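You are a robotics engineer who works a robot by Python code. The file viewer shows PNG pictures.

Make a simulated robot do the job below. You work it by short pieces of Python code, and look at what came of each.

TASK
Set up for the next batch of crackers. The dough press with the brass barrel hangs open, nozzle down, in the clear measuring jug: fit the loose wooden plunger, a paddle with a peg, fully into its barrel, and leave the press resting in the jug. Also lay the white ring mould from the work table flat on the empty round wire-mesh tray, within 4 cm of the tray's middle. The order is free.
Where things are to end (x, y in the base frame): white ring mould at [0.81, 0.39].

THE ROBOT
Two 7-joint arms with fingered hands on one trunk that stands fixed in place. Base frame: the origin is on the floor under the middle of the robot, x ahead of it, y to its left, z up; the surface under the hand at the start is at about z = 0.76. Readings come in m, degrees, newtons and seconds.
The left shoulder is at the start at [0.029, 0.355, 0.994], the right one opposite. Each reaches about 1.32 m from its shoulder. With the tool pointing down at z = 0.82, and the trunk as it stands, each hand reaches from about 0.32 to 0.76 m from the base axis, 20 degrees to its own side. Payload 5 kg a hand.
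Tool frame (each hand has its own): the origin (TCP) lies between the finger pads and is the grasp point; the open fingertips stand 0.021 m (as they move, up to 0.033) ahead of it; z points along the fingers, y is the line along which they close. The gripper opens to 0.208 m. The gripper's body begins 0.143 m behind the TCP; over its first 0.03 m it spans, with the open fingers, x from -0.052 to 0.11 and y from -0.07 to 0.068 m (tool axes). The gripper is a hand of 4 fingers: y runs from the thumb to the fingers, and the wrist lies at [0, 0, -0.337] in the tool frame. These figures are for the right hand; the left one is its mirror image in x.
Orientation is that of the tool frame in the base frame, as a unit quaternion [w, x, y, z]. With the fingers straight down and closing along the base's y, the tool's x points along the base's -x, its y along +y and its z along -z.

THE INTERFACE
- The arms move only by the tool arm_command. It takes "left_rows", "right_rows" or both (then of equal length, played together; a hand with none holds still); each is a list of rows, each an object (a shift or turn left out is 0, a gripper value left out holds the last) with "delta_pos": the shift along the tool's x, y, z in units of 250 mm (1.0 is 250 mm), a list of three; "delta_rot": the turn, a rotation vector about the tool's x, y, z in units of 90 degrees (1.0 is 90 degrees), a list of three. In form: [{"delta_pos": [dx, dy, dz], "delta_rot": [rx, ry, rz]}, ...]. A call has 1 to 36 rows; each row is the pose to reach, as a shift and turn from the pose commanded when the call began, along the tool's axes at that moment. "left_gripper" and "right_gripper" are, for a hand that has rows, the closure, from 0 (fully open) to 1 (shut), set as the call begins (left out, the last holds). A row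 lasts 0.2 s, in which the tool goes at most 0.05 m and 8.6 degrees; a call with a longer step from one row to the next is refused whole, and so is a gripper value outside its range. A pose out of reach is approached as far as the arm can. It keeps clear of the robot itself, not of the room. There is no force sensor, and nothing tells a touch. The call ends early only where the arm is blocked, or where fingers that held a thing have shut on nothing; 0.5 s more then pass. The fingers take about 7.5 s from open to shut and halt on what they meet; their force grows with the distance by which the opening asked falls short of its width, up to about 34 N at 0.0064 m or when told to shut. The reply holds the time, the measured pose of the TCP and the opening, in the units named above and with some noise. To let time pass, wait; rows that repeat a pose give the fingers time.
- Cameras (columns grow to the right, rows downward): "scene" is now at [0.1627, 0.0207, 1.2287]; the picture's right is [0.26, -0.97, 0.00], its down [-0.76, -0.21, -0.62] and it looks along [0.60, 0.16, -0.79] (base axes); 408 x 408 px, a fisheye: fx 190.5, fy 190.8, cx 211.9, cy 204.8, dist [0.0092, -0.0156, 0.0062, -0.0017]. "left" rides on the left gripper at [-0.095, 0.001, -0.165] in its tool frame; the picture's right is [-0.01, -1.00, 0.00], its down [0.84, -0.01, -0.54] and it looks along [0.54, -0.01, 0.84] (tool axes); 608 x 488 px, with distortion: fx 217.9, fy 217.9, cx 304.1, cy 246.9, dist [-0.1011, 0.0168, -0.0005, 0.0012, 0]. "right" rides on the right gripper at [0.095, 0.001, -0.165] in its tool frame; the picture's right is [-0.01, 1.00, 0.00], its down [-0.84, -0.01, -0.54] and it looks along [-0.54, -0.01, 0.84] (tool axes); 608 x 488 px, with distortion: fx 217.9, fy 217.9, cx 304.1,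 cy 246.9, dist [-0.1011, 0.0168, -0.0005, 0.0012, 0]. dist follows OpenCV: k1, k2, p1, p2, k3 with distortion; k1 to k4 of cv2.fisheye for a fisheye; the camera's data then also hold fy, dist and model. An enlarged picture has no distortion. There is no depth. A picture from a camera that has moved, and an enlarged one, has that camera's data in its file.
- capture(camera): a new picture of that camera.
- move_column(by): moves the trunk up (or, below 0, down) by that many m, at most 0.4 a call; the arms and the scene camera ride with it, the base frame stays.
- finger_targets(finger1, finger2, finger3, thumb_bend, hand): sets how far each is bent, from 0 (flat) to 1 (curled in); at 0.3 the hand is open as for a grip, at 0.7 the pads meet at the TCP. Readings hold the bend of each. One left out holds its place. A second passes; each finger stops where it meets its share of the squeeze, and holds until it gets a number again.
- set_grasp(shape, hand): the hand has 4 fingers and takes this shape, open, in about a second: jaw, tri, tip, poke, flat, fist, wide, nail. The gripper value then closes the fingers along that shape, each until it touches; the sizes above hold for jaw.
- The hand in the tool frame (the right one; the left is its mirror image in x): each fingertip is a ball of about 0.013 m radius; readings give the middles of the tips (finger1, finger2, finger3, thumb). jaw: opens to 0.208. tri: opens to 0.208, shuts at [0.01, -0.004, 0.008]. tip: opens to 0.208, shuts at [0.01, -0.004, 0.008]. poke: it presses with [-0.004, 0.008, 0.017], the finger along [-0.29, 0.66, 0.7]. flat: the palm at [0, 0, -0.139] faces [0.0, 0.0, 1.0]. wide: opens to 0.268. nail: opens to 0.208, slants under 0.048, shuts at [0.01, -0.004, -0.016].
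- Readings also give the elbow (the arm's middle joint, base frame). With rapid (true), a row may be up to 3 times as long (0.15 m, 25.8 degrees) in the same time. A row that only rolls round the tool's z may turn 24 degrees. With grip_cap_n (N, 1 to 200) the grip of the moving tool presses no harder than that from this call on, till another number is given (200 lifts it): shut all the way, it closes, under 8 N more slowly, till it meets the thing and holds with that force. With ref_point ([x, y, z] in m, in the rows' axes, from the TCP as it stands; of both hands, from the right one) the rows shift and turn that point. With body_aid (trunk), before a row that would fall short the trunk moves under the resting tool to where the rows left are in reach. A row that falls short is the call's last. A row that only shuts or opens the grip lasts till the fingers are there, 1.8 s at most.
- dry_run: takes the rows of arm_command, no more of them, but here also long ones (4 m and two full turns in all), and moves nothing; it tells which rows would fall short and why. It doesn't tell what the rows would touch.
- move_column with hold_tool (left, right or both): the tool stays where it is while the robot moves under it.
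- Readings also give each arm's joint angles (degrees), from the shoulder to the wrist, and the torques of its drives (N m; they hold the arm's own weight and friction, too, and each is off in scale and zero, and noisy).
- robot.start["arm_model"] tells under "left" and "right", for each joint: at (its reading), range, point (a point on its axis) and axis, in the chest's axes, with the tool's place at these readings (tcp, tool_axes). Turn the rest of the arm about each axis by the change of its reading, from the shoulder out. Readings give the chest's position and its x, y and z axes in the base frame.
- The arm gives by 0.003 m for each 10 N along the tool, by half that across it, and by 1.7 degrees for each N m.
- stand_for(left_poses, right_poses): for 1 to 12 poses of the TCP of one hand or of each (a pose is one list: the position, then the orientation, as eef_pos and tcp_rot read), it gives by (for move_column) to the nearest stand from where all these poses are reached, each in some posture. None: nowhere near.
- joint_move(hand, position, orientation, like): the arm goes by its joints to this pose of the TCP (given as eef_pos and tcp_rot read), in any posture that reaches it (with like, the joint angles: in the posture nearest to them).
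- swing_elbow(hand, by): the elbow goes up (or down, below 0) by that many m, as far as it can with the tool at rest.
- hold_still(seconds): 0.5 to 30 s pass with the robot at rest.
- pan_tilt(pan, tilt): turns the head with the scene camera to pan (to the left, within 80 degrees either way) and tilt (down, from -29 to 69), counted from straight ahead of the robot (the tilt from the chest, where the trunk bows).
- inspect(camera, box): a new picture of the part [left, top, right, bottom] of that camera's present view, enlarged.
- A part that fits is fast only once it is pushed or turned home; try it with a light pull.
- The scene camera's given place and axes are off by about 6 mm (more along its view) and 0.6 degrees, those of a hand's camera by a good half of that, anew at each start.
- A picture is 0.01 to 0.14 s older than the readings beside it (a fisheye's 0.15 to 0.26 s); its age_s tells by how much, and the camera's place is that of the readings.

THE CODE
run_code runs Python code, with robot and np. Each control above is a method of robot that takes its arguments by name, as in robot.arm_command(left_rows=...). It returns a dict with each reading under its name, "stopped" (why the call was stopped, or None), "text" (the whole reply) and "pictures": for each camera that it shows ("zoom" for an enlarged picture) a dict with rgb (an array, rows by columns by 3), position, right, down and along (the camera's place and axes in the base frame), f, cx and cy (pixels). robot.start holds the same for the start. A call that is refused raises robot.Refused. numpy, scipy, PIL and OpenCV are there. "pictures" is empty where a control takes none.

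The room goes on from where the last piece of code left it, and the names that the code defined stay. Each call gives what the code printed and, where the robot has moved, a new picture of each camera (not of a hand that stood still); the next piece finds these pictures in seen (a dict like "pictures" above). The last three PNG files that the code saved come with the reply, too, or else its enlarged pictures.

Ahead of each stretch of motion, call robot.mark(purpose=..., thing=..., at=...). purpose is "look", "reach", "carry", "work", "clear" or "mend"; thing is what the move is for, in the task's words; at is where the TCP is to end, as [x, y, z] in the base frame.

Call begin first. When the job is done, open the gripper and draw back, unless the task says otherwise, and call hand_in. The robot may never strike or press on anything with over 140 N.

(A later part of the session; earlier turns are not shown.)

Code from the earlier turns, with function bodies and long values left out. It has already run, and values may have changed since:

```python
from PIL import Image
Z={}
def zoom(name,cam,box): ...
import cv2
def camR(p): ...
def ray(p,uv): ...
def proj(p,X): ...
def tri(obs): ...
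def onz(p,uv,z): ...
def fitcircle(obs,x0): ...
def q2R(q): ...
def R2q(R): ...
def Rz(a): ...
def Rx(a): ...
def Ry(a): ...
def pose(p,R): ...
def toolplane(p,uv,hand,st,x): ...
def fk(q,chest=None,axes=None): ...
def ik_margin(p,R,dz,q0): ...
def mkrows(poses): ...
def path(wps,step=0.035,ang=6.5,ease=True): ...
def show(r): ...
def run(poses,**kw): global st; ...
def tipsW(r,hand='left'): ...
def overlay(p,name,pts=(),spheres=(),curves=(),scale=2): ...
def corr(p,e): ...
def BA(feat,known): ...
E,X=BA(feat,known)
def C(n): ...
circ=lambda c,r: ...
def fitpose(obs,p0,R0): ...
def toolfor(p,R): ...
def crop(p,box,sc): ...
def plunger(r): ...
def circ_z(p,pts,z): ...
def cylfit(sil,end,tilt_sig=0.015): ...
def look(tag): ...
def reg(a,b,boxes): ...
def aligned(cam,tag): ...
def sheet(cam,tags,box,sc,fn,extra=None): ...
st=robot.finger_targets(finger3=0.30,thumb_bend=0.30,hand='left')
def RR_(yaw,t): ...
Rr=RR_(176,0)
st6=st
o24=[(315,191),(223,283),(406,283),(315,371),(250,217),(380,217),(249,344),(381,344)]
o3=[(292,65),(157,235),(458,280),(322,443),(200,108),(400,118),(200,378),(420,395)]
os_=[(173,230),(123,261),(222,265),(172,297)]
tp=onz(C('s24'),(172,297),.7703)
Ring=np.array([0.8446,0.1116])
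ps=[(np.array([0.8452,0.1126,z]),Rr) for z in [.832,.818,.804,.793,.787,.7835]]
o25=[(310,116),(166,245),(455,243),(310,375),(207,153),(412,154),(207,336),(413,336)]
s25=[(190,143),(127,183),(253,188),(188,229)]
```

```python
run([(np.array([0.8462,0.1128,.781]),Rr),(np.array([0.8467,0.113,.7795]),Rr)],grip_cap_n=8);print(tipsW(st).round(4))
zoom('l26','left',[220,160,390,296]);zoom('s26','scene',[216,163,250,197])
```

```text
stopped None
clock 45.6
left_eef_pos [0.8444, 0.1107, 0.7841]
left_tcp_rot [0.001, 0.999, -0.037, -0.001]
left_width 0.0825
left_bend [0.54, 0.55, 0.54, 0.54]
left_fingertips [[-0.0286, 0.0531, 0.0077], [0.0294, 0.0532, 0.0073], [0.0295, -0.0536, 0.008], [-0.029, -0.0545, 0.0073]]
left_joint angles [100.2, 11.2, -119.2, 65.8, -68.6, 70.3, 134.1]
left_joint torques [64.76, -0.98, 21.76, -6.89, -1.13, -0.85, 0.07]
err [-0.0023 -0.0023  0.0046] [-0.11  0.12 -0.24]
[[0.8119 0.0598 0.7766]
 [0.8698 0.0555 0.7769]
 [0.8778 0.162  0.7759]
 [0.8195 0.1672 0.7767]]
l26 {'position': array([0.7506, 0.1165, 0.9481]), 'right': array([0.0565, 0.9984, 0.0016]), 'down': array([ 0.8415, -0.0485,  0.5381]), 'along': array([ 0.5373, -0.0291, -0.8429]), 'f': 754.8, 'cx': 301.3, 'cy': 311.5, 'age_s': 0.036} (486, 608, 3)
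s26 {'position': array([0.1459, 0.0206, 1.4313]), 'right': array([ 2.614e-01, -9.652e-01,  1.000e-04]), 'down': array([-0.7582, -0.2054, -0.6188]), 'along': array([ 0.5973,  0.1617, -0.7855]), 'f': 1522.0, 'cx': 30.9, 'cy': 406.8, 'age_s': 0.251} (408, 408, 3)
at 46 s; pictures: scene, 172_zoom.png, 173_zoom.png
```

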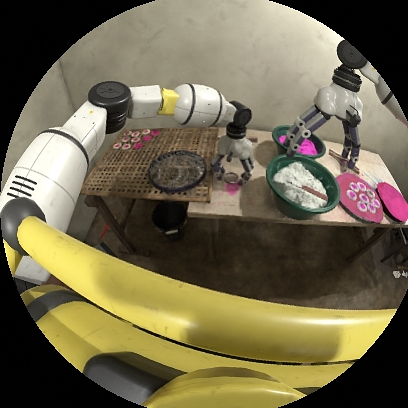

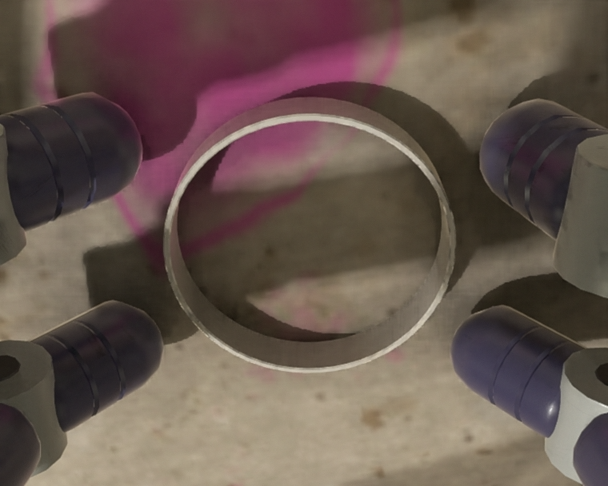

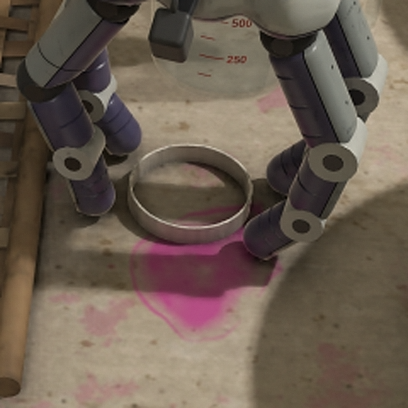

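```python
pg2=np.array([0.8462,0.1128,.783])
run([(pg2,Rr)]*3,left_gripper=0.76,grip_cap_n=8);print(tipsW(st).round(4))
zoom('l27','left',[220,160,390,296]);zoom('s27','scene',[216,163,250,197])
```

```text
stopped None
clock 46.6
left_eef_pos [0.8444, 0.1106, 0.7842]
left_tcp_rot [0.001, 0.999, -0.038, -0.001]
left_width 0.055
left_bend [0.6, 0.6, 0.6, 0.6]
left_fingertips [[-0.029, 0.0389, 0.008], [0.029, 0.0391, 0.0079], [0.0284, -0.0385, 0.0082], [-0.0294, -0.0387, 0.0076]]
left_joint angles [100.3, 11.2, -119.1, 65.8, -68.6, 70.3, 134.1]
left_joint torques [69.38, 0.33, 24.36, -6.0, -0.22, -0.1, -0.01]
err [-0.0018 -0.0022  0.0012] [-0.11  0.12 -0.36]
[[0.8125 0.074  0.7763]
 [0.8703 0.0694 0.7763]
 [0.8756 0.1468 0.7759]
 [0.818  0.1514 0.7766]]
l27 {'position': array([0.7506, 0.1165, 0.9482]), 'right': array([0.0577, 0.9983, 0.0014]), 'down': array([ 0.8416, -0.0494,  0.5377]), 'along': array([ 0.5369, -0.0299, -0.8431]), 'f': 754.8, 'cx': 301.3, 'cy': 311.5, 'age_s': 0.035} (486, 608, 3)
s27 {'position': array([0.1464, 0.0207, 1.4311]), 'right': array([ 0.2614, -0.9652,  0.    ]), 'down': array([-0.7584, -0.2054, -0.6185]), 'along': array([ 0.5971,  0.1616, -0.7857]), 'f': 1522.0, 'cx': 30.9, 'cy': 406.8, 'age_s': 0.25} (408, 408, 3)
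at 47 s; pictures: scene, left, 176_zoom.png, 177_zoom.png
```

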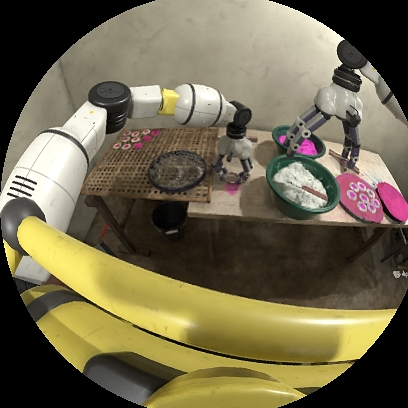

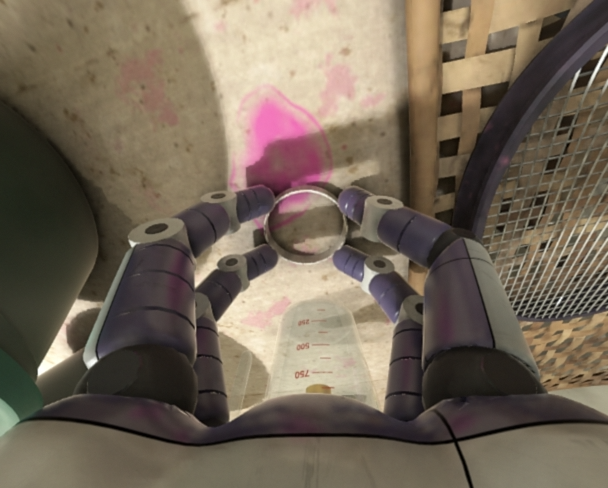

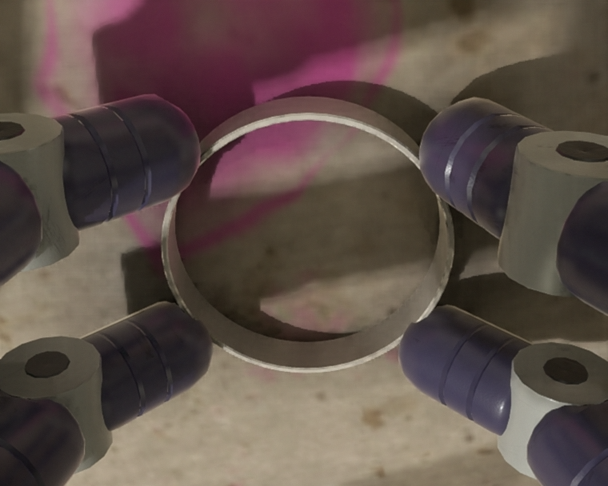

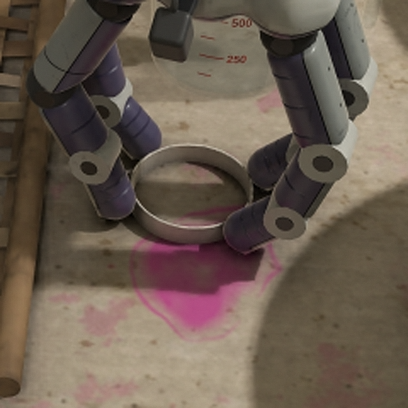

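```python
robot.mark(purpose='carry',thing='white ring mould',at=[0.81,0.388,0.828])
run([(pg2+[0,0,d],Rr) for d in [0,.003,.009,.017,.028,.04]],left_gripper=0.79);print(tipsW(st).round(4))
zoom('l28','left',[220,160,390,296]);zoom('s28','scene',[212,152,254,194]);zoom('s28t','scene',[143,138,213,208])
```

```text
stopped None
clock 48.4
left_eef_pos [0.844, 0.1129, 0.8211]
left_tcp_rot [0.001, 0.999, -0.037, -0.001]
left_width 0.0552
left_bend [0.6, 0.6, 0.6, 0.6]
left_fingertips [[-0.029, 0.0389, 0.008], [0.029, 0.0391, 0.0079], [0.0284, -0.0385, 0.0082], [-0.0294, -0.0387, 0.0076]]
left_joint angles [102.6, 11.7, -118.0, 66.5, -67.6, 72.6, 134.0]
left_joint torques [68.9, 0.42, 25.77, -7.14, -0.18, 0.04, 0.02]
err [-0.0022  0.0001 -0.0019] [-0.11  0.12 -0.24]
[[0.8122 0.0762 0.8132]
 [0.87   0.0717 0.8132]
 [0.8752 0.1492 0.8128]
 [0.8175 0.1537 0.8135]]
l28 {'position': array([0.7519, 0.1175, 0.9863]), 'right': array([ 5.770e-02,  9.983e-01, -5.000e-04]), 'down': array([ 0.8418, -0.0483,  0.5377]), 'along': array([ 0.5368, -0.0314, -0.8432]), 'f': 754.8, 'cx': 301.3, 'cy': 311.5, 'age_s': 0.051} (486, 608, 3)
s28 {'position': array([0.1469, 0.0207, 1.431 ]), 'right': array([ 0.2613, -0.9652,  0.    ]), 'down': array([-0.7587, -0.2054, -0.6182]), 'along': array([ 0.5967,  0.1616, -0.786 ]), 'f': 1522.0, 'cx': 27.9, 'cy': 467.0, 'age_s': 0.233} (408, 408, 3)
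s28t {'position': array([0.1469, 0.0207, 1.431 ]), 'right': array([ 0.2613, -0.9652,  0.    ]), 'down': array([-0.7587, -0.2054, -0.6182]), 'along': array([ 0.5967,  0.1616, -0.786 ]), 'f': 1018.1, 'cx': 401.7, 'cy': 389.4, 'age_s': 0.233} (408, 408, 3)
at 48 s; pictures: scene, left, 180_zoom.png, 181_zoom.png, 182_zoom.png
```

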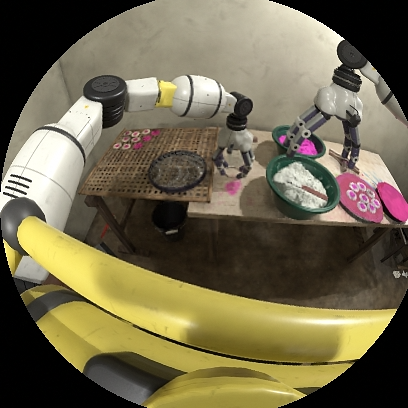

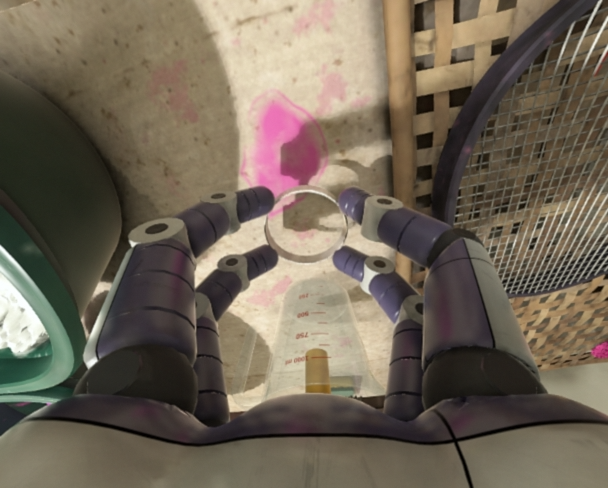

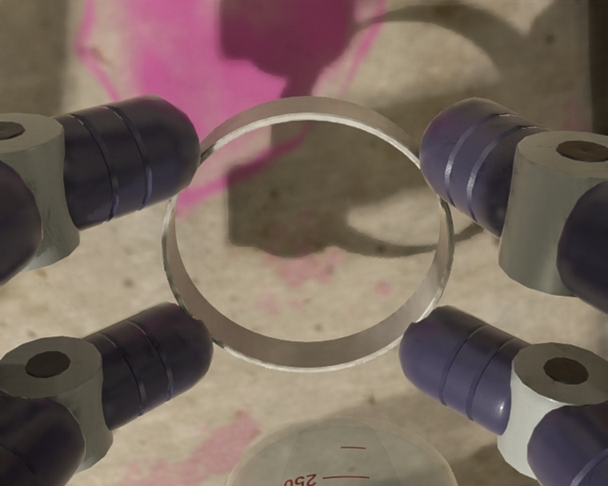

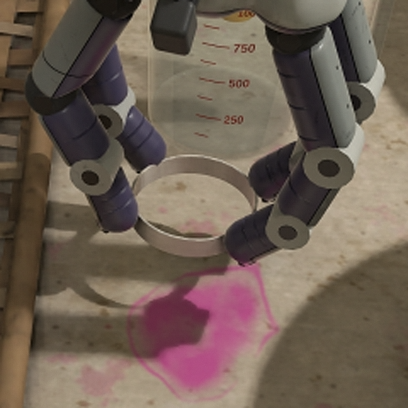

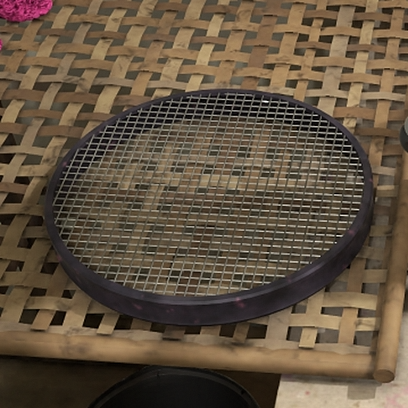

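```python
m1=(C('s28t'),[(225,93),(55,205),(364,180),(195,296),(100,135),(315,115),(95,271),(320,256)])
m2=(C('l24b'),[(275,330),(300,245),(345,165),(410,82),(492,8)])
m3=(C('l_tray'),[(315,75),(464,230),(130,285),(270,453),(190,128),(415,113),(415,380),(168,396)])
tr=fitcircle([m1,m2,m3],[.81,.39,.8,.14]);print(tr)
Tc=np.array([0.81,0.388])
zt=max(tr[0][2],0.80)+0.024+0.010
ps=path([([.843,.135,.855],Rr),([.828,.25,.872],Rr),([.813,.365,.862],Rr),([.812,.389,zt],Rr)],step=0.028)
d=robot.dry_run(left_rows=mkrows(ps));print(len(ps),zt,d['text'])
if d['text'].startswith('every row') and 0.79<tr[0][2]<0.815:
    run(ps);zoom('l29','left',[220,160,390,296]);zoom('s29','scene',[158,148,200,190])
```

```text
(array([0.806 , 0.3873, 0.806 , 0.1411]), np.float64(0.0027))
14 0.8400000000000001 every row is in reach
left fingertips at the last pose, as now bent (base frame): [[0.779, 0.351, 0.832], [0.837, 0.347, 0.832], [0.843, 0.425, 0.832], [0.784, 0.429, 0.832]]
stopped None
clock 51.6
left_eef_pos [0.8107, 0.3863, 0.8409]
left_tcp_rot [0.002, 0.999, -0.038, -0.001]
left_width 0.0552
left_bend [0.6, 0.6, 0.6, 0.6]
left_fingertips [[-0.029, 0.0389, 0.008], [0.029, 0.0391, 0.0079], [0.0284, -0.0385, 0.0082], [-0.0294, -0.0387, 0.0076]]
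left_joint angles [108.3, 36.7, -122.3, 81.3, -71.4, 72.1, 123.3]
left_joint torques [63.99, -6.17, 26.5, -5.87, -0.46, 0.12, 0.19]
err [-0.0013 -0.0027  0.0009] [-0.23  0.12 -0.36]
l29 {'position': array([0.717 , 0.3929, 1.0057]), 'right': array([ 0.0588,  0.9983, -0.0022]), 'down': array([ 0.8424, -0.0484,  0.5367]), 'along': array([ 0.5356, -0.0335, -0.8438]), 'f': 754.8, 'cx': 301.3, 'cy': 311.5, 'age_s': 0.049} (486, 608, 3)
s29 {'position': array([0.1465, 0.0205, 1.4321]), 'right': array([ 2.613e-01, -9.653e-01, -1.000e-04]), 'down': array([-0.7585, -0.2052, -0.6185]), 'along': array([ 0.597 ,  0.1617, -0.7858]), 'f': 1522.0, 'cx': 479.7, 'cy': 502.7, 'age_s': 0.231} (408, 408, 3)
at 52 s; pictures: scene, left, 186_zoom.png, 187_zoom.png
```

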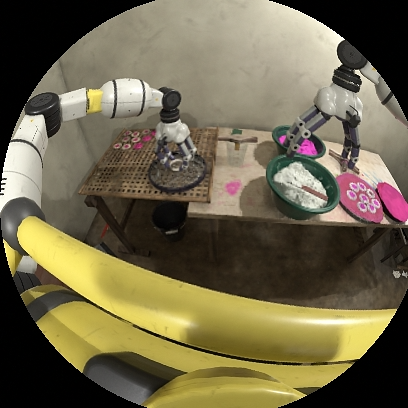

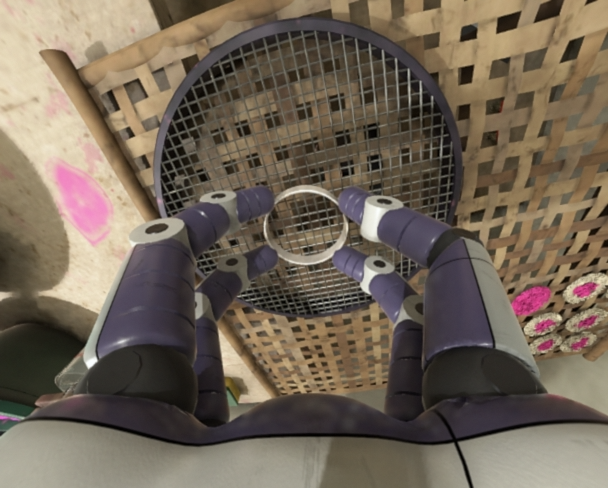

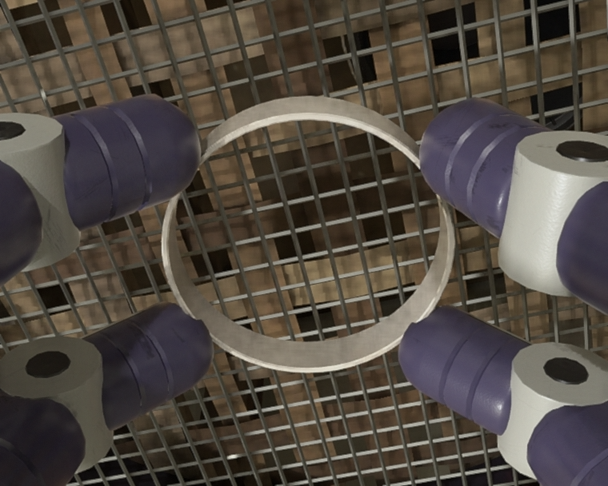

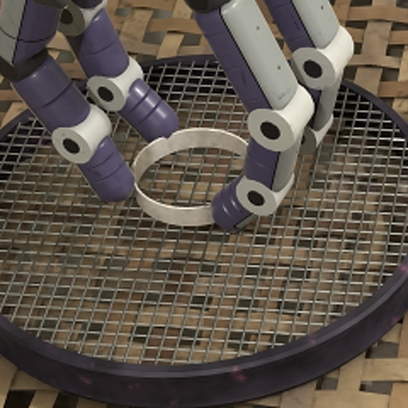

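```python
L2=corr(seen['left'],E['l'])
def rect(p,z,c,h=0.06,n=480):
    g=np.linspace(-h,h,n);XX,YY=np.meshgrid(c[0]+g,c[1]+g)
    uv=proj(p,np.c_[XX.ravel(),YY.ravel(),np.full(n*n,z)]).astype(np.float32).reshape(n,n,2)
    return cv2.remap(p['rgb'],uv[...,0],uv[...,1],cv2.INTER_CUBIC),2*h/(n-1)
def pitch(p,z,c):
    im,dx=rect(p,z,c);g=im[...,2].astype(float)-0.55*im[...,0];g-=cv2.GaussianBlur(g,(0,0),15);w=np.hanning(len(g));g*=np.outer(w,w)
    N=4096;F=np.abs(np.fft.fftshift(np.fft.fft2(cv2.resize(g,None,fx=.25,fy=.25,interpolation=cv2.INTER_AREA),(N,N))));f=np.fft.fftshift(np.fft.fftfreq(N,dx*4));FX,FY=np.meshgrid(f,f);Rr_=np.hypot(FX,FY);out=[]
    for m in [(FX>np.abs(FY)),(FY>np.abs(FX))]:
        k=np.argmax(F*m*(Rr_>80)*(Rr_<140));out.append((round(1000/Rr_.flat[k],3),round(np.degrees(np.arctan2(FY.flat[k],FX.flat[k])),1)))
    return out
zoom('l29w','left',[190,60,420,250])
for z in [.800,.806]:
    print(z,pitch(C('l_tray'),z,[.77,.39]),pitch(C('l29w'),z,[.76,.39]),pitch(C('s28t'),z,[.77,.39]))
```

```text
l29w {'position': array([0.717 , 0.3929, 1.0057]), 'right': array([ 0.0588,  0.9983, -0.0022]), 'down': array([ 0.8424, -0.0484,  0.5367]), 'along': array([ 0.5356, -0.0335, -0.8438]), 'f': 502.6, 'cx': 302.9, 'cy': 478.8, 'age_s': 0.049} (486, 608, 3)
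0.8 [(np.float64(8.935), np.float64(10.3)), (np.float64(9.114), np.float64(100.4))] [(np.float64(9.269), np.float64(10.8)), (np.float64(9.178), np.float64(100.3))] [(np.float64(9.035), np.float64(10.3)), (np.float64(9.276), np.float64(100.5))]
0.806 [(np.float64(8.837), np.float64(10.3)), (np.float64(9.012), np.float64(100.4))] [(np.float64(8.982), np.float64(10.7)), (np.float64(8.912), np.float64(100.4))] [(np.float64(8.935), np.float64(10.3)), (np.float64(9.171), np.float64(100.6))]
at 52 s; pictures: 189_zoom.png
```

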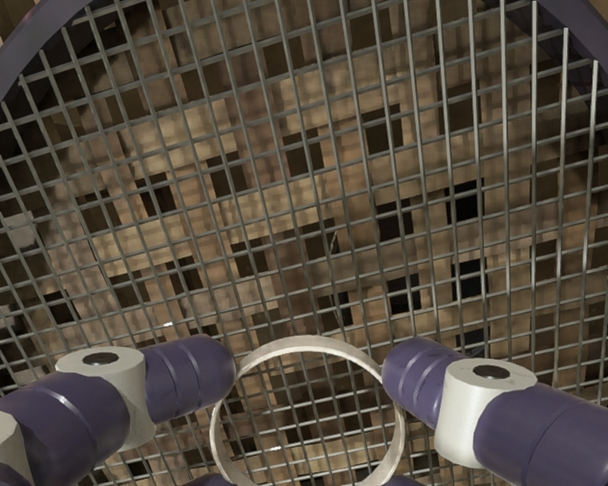

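```python
run([(np.array([.812,.389,z]),Rr) for z in [.837,.834,.832]])
zoom('l30','left',[220,160,390,296]);zoom('s30','scene',[158,148,200,190])
```

```text
stopped None
clock 52.3
left_eef_pos [0.8115, 0.3879, 0.8346]
left_tcp_rot [0.001, 0.999, -0.037, -0.001]
left_width 0.0552
left_bend [0.6, 0.6, 0.6, 0.6]
left_fingertips [[-0.029, 0.0389, 0.008], [0.029, 0.0391, 0.0079], [0.0284, -0.0385, 0.0082], [-0.0294, -0.0387, 0.0076]]
left_joint angles [107.9, 36.7, -122.4, 81.3, -71.7, 71.8, 123.4]
left_joint torques [60.01, -6.62, 25.92, -3.79, -0.49, -0.26, 0.13]
err [-0.0005 -0.0011  0.0026] [-0.11  0.12 -0.24]
l30 {'position': array([0.716 , 0.3929, 0.9987]), 'right': array([ 5.890e-02,  9.982e-01, -4.000e-04]), 'down': array([ 0.8414, -0.0495,  0.5382]), 'along': array([ 0.5373, -0.032 , -0.8428]), 'f': 754.8, 'cx': 301.3, 'cy': 311.5, 'age_s': 0.032} (486, 608, 3)
s30 {'position': array([0.1461, 0.0205, 1.4322]), 'right': array([ 0.2614, -0.9652,  0.    ]), 'down': array([-0.7583, -0.2053, -0.6188]), 'along': array([ 0.5973,  0.1617, -0.7856]), 'f': 1522.0, 'cx': 479.7, 'cy': 502.7, 'age_s': 0.247} (408, 408, 3)
at 52 s; pictures: scene, left, 191_zoom.png, 192_zoom.png
```

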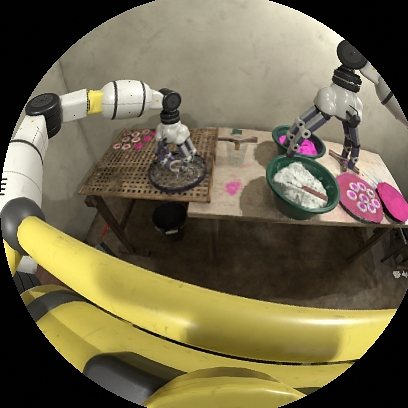

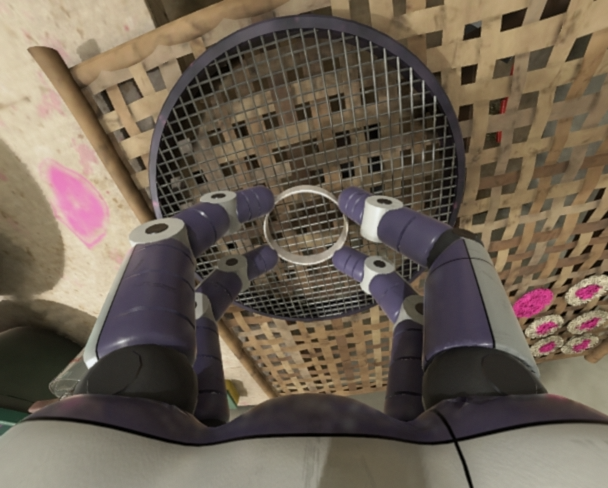

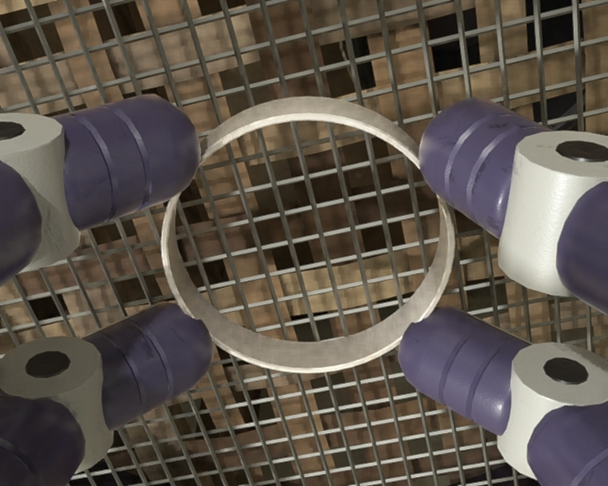

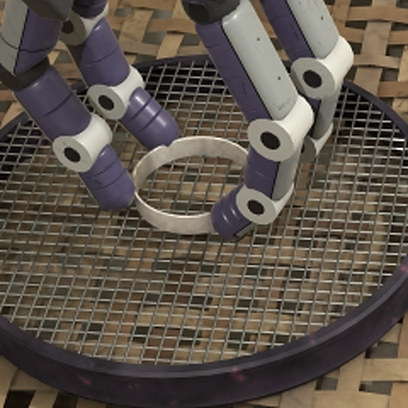

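```python
end=np.array([0.72,0.42,1.05])
robot.mark(purpose='clear',thing='white ring mould',at=end.tolist())
run([(np.array([.812,.389,z]),Rr) for z in [.8345,.835,.835,.836]],left_gripper=0.57)
if st['left_width']>0.075:
    ps=path([([.811,.389,.88],Rr),([.78,.40,.97],Rr),(end,Rr)],step=0.022)
    d=robot.dry_run(left_rows=mkrows(ps));print(len(ps),d['text'])
    if d['text'].startswith('every row'):
        run(ps,left_gripper=0.0)
        zoom('l31','left',[240,200,380,312]);zoom('s31','scene',[143,138,213,208]);zoom('s31p','scene',[214,118,260,164])
```

```text
stopped None
clock 53.5
left_eef_pos [0.8106, 0.3879, 0.8359]
left_tcp_rot [0.001, 0.999, -0.037, -0.001]
left_width 0.0898
left_bend [0.53, 0.53, 0.53, 0.53]
left_fingertips [[-0.029, 0.0571, 0.008], [0.0291, 0.0571, 0.0075], [0.0293, -0.0576, 0.008], [-0.0305, -0.0571, 0.0082]]
left_joint angles [108.0, 36.7, -122.4, 81.4, -71.7, 71.9, 123.4]
left_joint torques [62.97, -6.65, 26.8, -5.13, -0.19, 0.29, 0.08]
err [-0.0014 -0.0011 -0.0001] [-0.11  0.12 -0.24]
14 every row is in reach
left fingertips at the last pose, as now bent (base frame): [[0.686, 0.363, 1.042], [0.744, 0.36, 1.042], [0.752, 0.475, 1.042], [0.693, 0.478, 1.042]]
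stopped None
clock 56.8
left_eef_pos [0.7195, 0.4189, 1.0498]
left_tcp_rot [0.0, 0.999, -0.037, 0.001]
left_width 0.2071
left_bend [0.3, 0.3, 0.3, 0.3]
left_fingertips [[-0.0293, 0.1174, 0.0077], [0.0288, 0.1173, 0.008], [0.0288, -0.1165, 0.0075], [-0.0301, -0.117, 0.0079]]
left_joint angles [125.7, 45.9, -119.5, 93.3, -66.2, 86.5, 126.2]
left_joint torques [53.9, -14.73, 28.76, -8.17, -0.33, 0.0, 0.0]
err [-0.0005 -0.0011 -0.0002] [-0.   -0.11 -0.24]
l31 {'position': array([0.6247, 0.424 , 1.2144]), 'right': array([ 0.0576,  0.9983, -0.0012]), 'down': array([ 0.8397, -0.0478,  0.5411]), 'along': array([ 0.5401, -0.0322, -0.841 ]), 'f': 928.0, 'cx': 278.2, 'cy': 202.9, 'age_s': 0.047} (486, 608, 3)
s31 {'position': array([0.1468, 0.0206, 1.431 ]), 'right': array([ 2.613e-01, -9.653e-01, -1.000e-04]), 'down': array([-0.7586, -0.2053, -0.6183]), 'along': array([ 0.5969,  0.1616, -0.7859]), 'f': 1018.1, 'cx': 401.7, 'cy': 389.4, 'age_s': 0.228} (408, 408, 3)
s31p {'position': array([0.1468, 0.0206, 1.431 ]), 'right': array([ 2.613e-01, -9.653e-01, -1.000e-04]), 'down': array([-0.7586, -0.2053, -0.6183]), 'along': array([ 0.5969,  0.1616, -0.7859]), 'f': 1442.7, 'cx': -4.5, 'cy': 721.1, 'age_s': 0.228} (408, 408, 3)
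at 57 s; pictures: scene, left, 197_zoom.png, 198_zoom.png, 199_zoom.png
```

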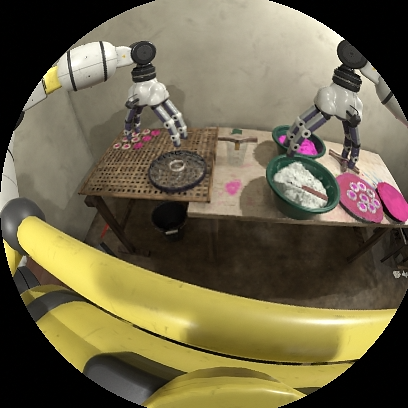

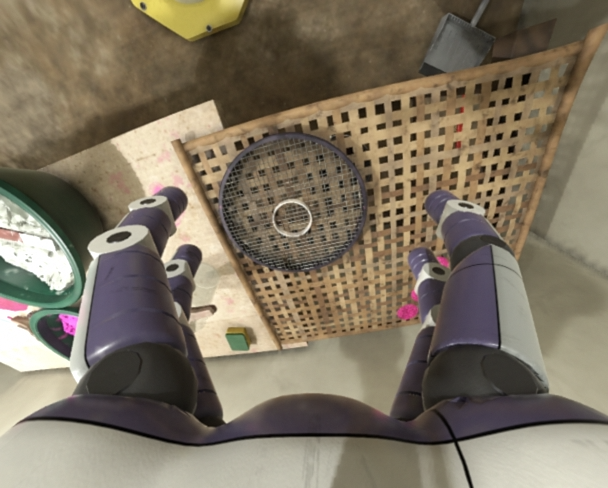

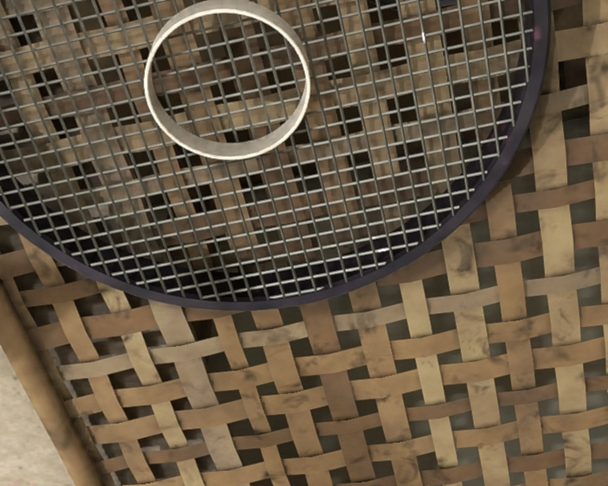

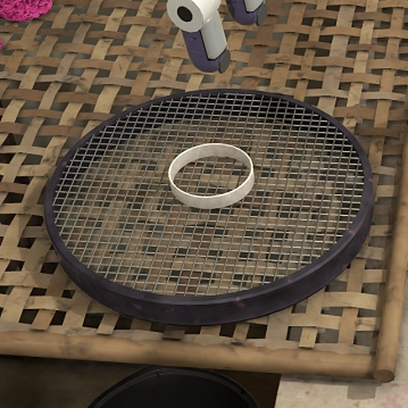

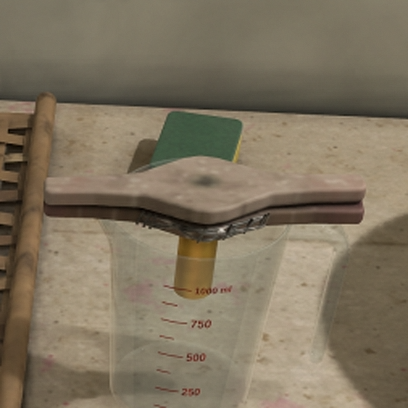

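```python
print('ring',fitcircle([(C('l31'),[(228,9),(144,84),(312,84),(228,160)]),(C('s31'),[(214,143),(168,175),(254,166),(208,198)])],[.81,.39,.82,.038]))
zoom('r31','right',[375,285,445,355]);zoom('r31b','right',[180,105,430,305])
print('plunger top',tri([(C('s31p'),(207,181)),(C('r31'),(313,193))]))
print('bowl shift px',reg(Z['r_bowl']['rgb'],Z['r31b']['rgb'],[(70,40,470,440)]))
```

```text
ring (array([0.815 , 0.3888, 0.8168, 0.0392]), np.float64(0.0008))
r31 {'position': array([ 0.5977, -0.2104,  1.2802]), 'right': array([-0.1338,  0.991 ,  0.0012]), 'down': array([0.8347, 0.1121, 0.5391]), 'along': array([ 0.5342,  0.0731, -0.8422]), 'f': 1372.5, 'cx': -396.4, 'cy': -243.3, 'age_s': 0.036} (486, 608, 3)
r31b {'position': array([ 0.5977, -0.2104,  1.2802]), 'right': array([-0.1338,  0.991 ,  0.0012]), 'down': array([0.8347, 0.1121, 0.5391]), 'along': array([ 0.5342,  0.0731, -0.8422]), 'f': 490.2, 'cx': 302.7, 'cy': 347.5, 'age_s': 0.036} (486, 608, 3)
plunger top (array([0.9839, 0.1142, 0.9252]), [0.0004, 0.0004])
bowl shift px [[-0.08988803 -0.43033323]]
at 57 s; pictures: 201_zoom.png, 202_zoom.png
```

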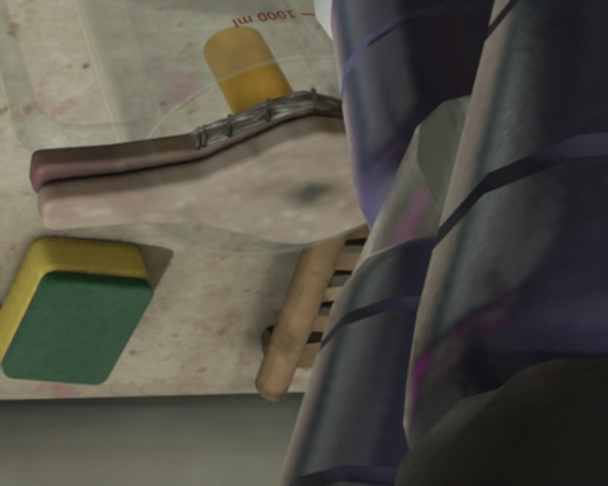

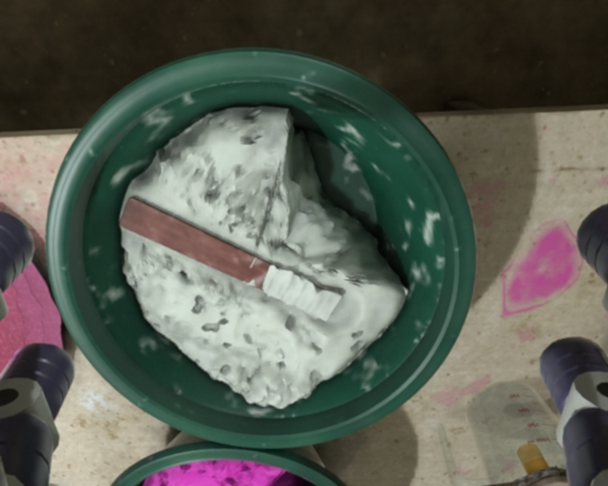

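Request:
hand_in()

```text
Handed in.
```

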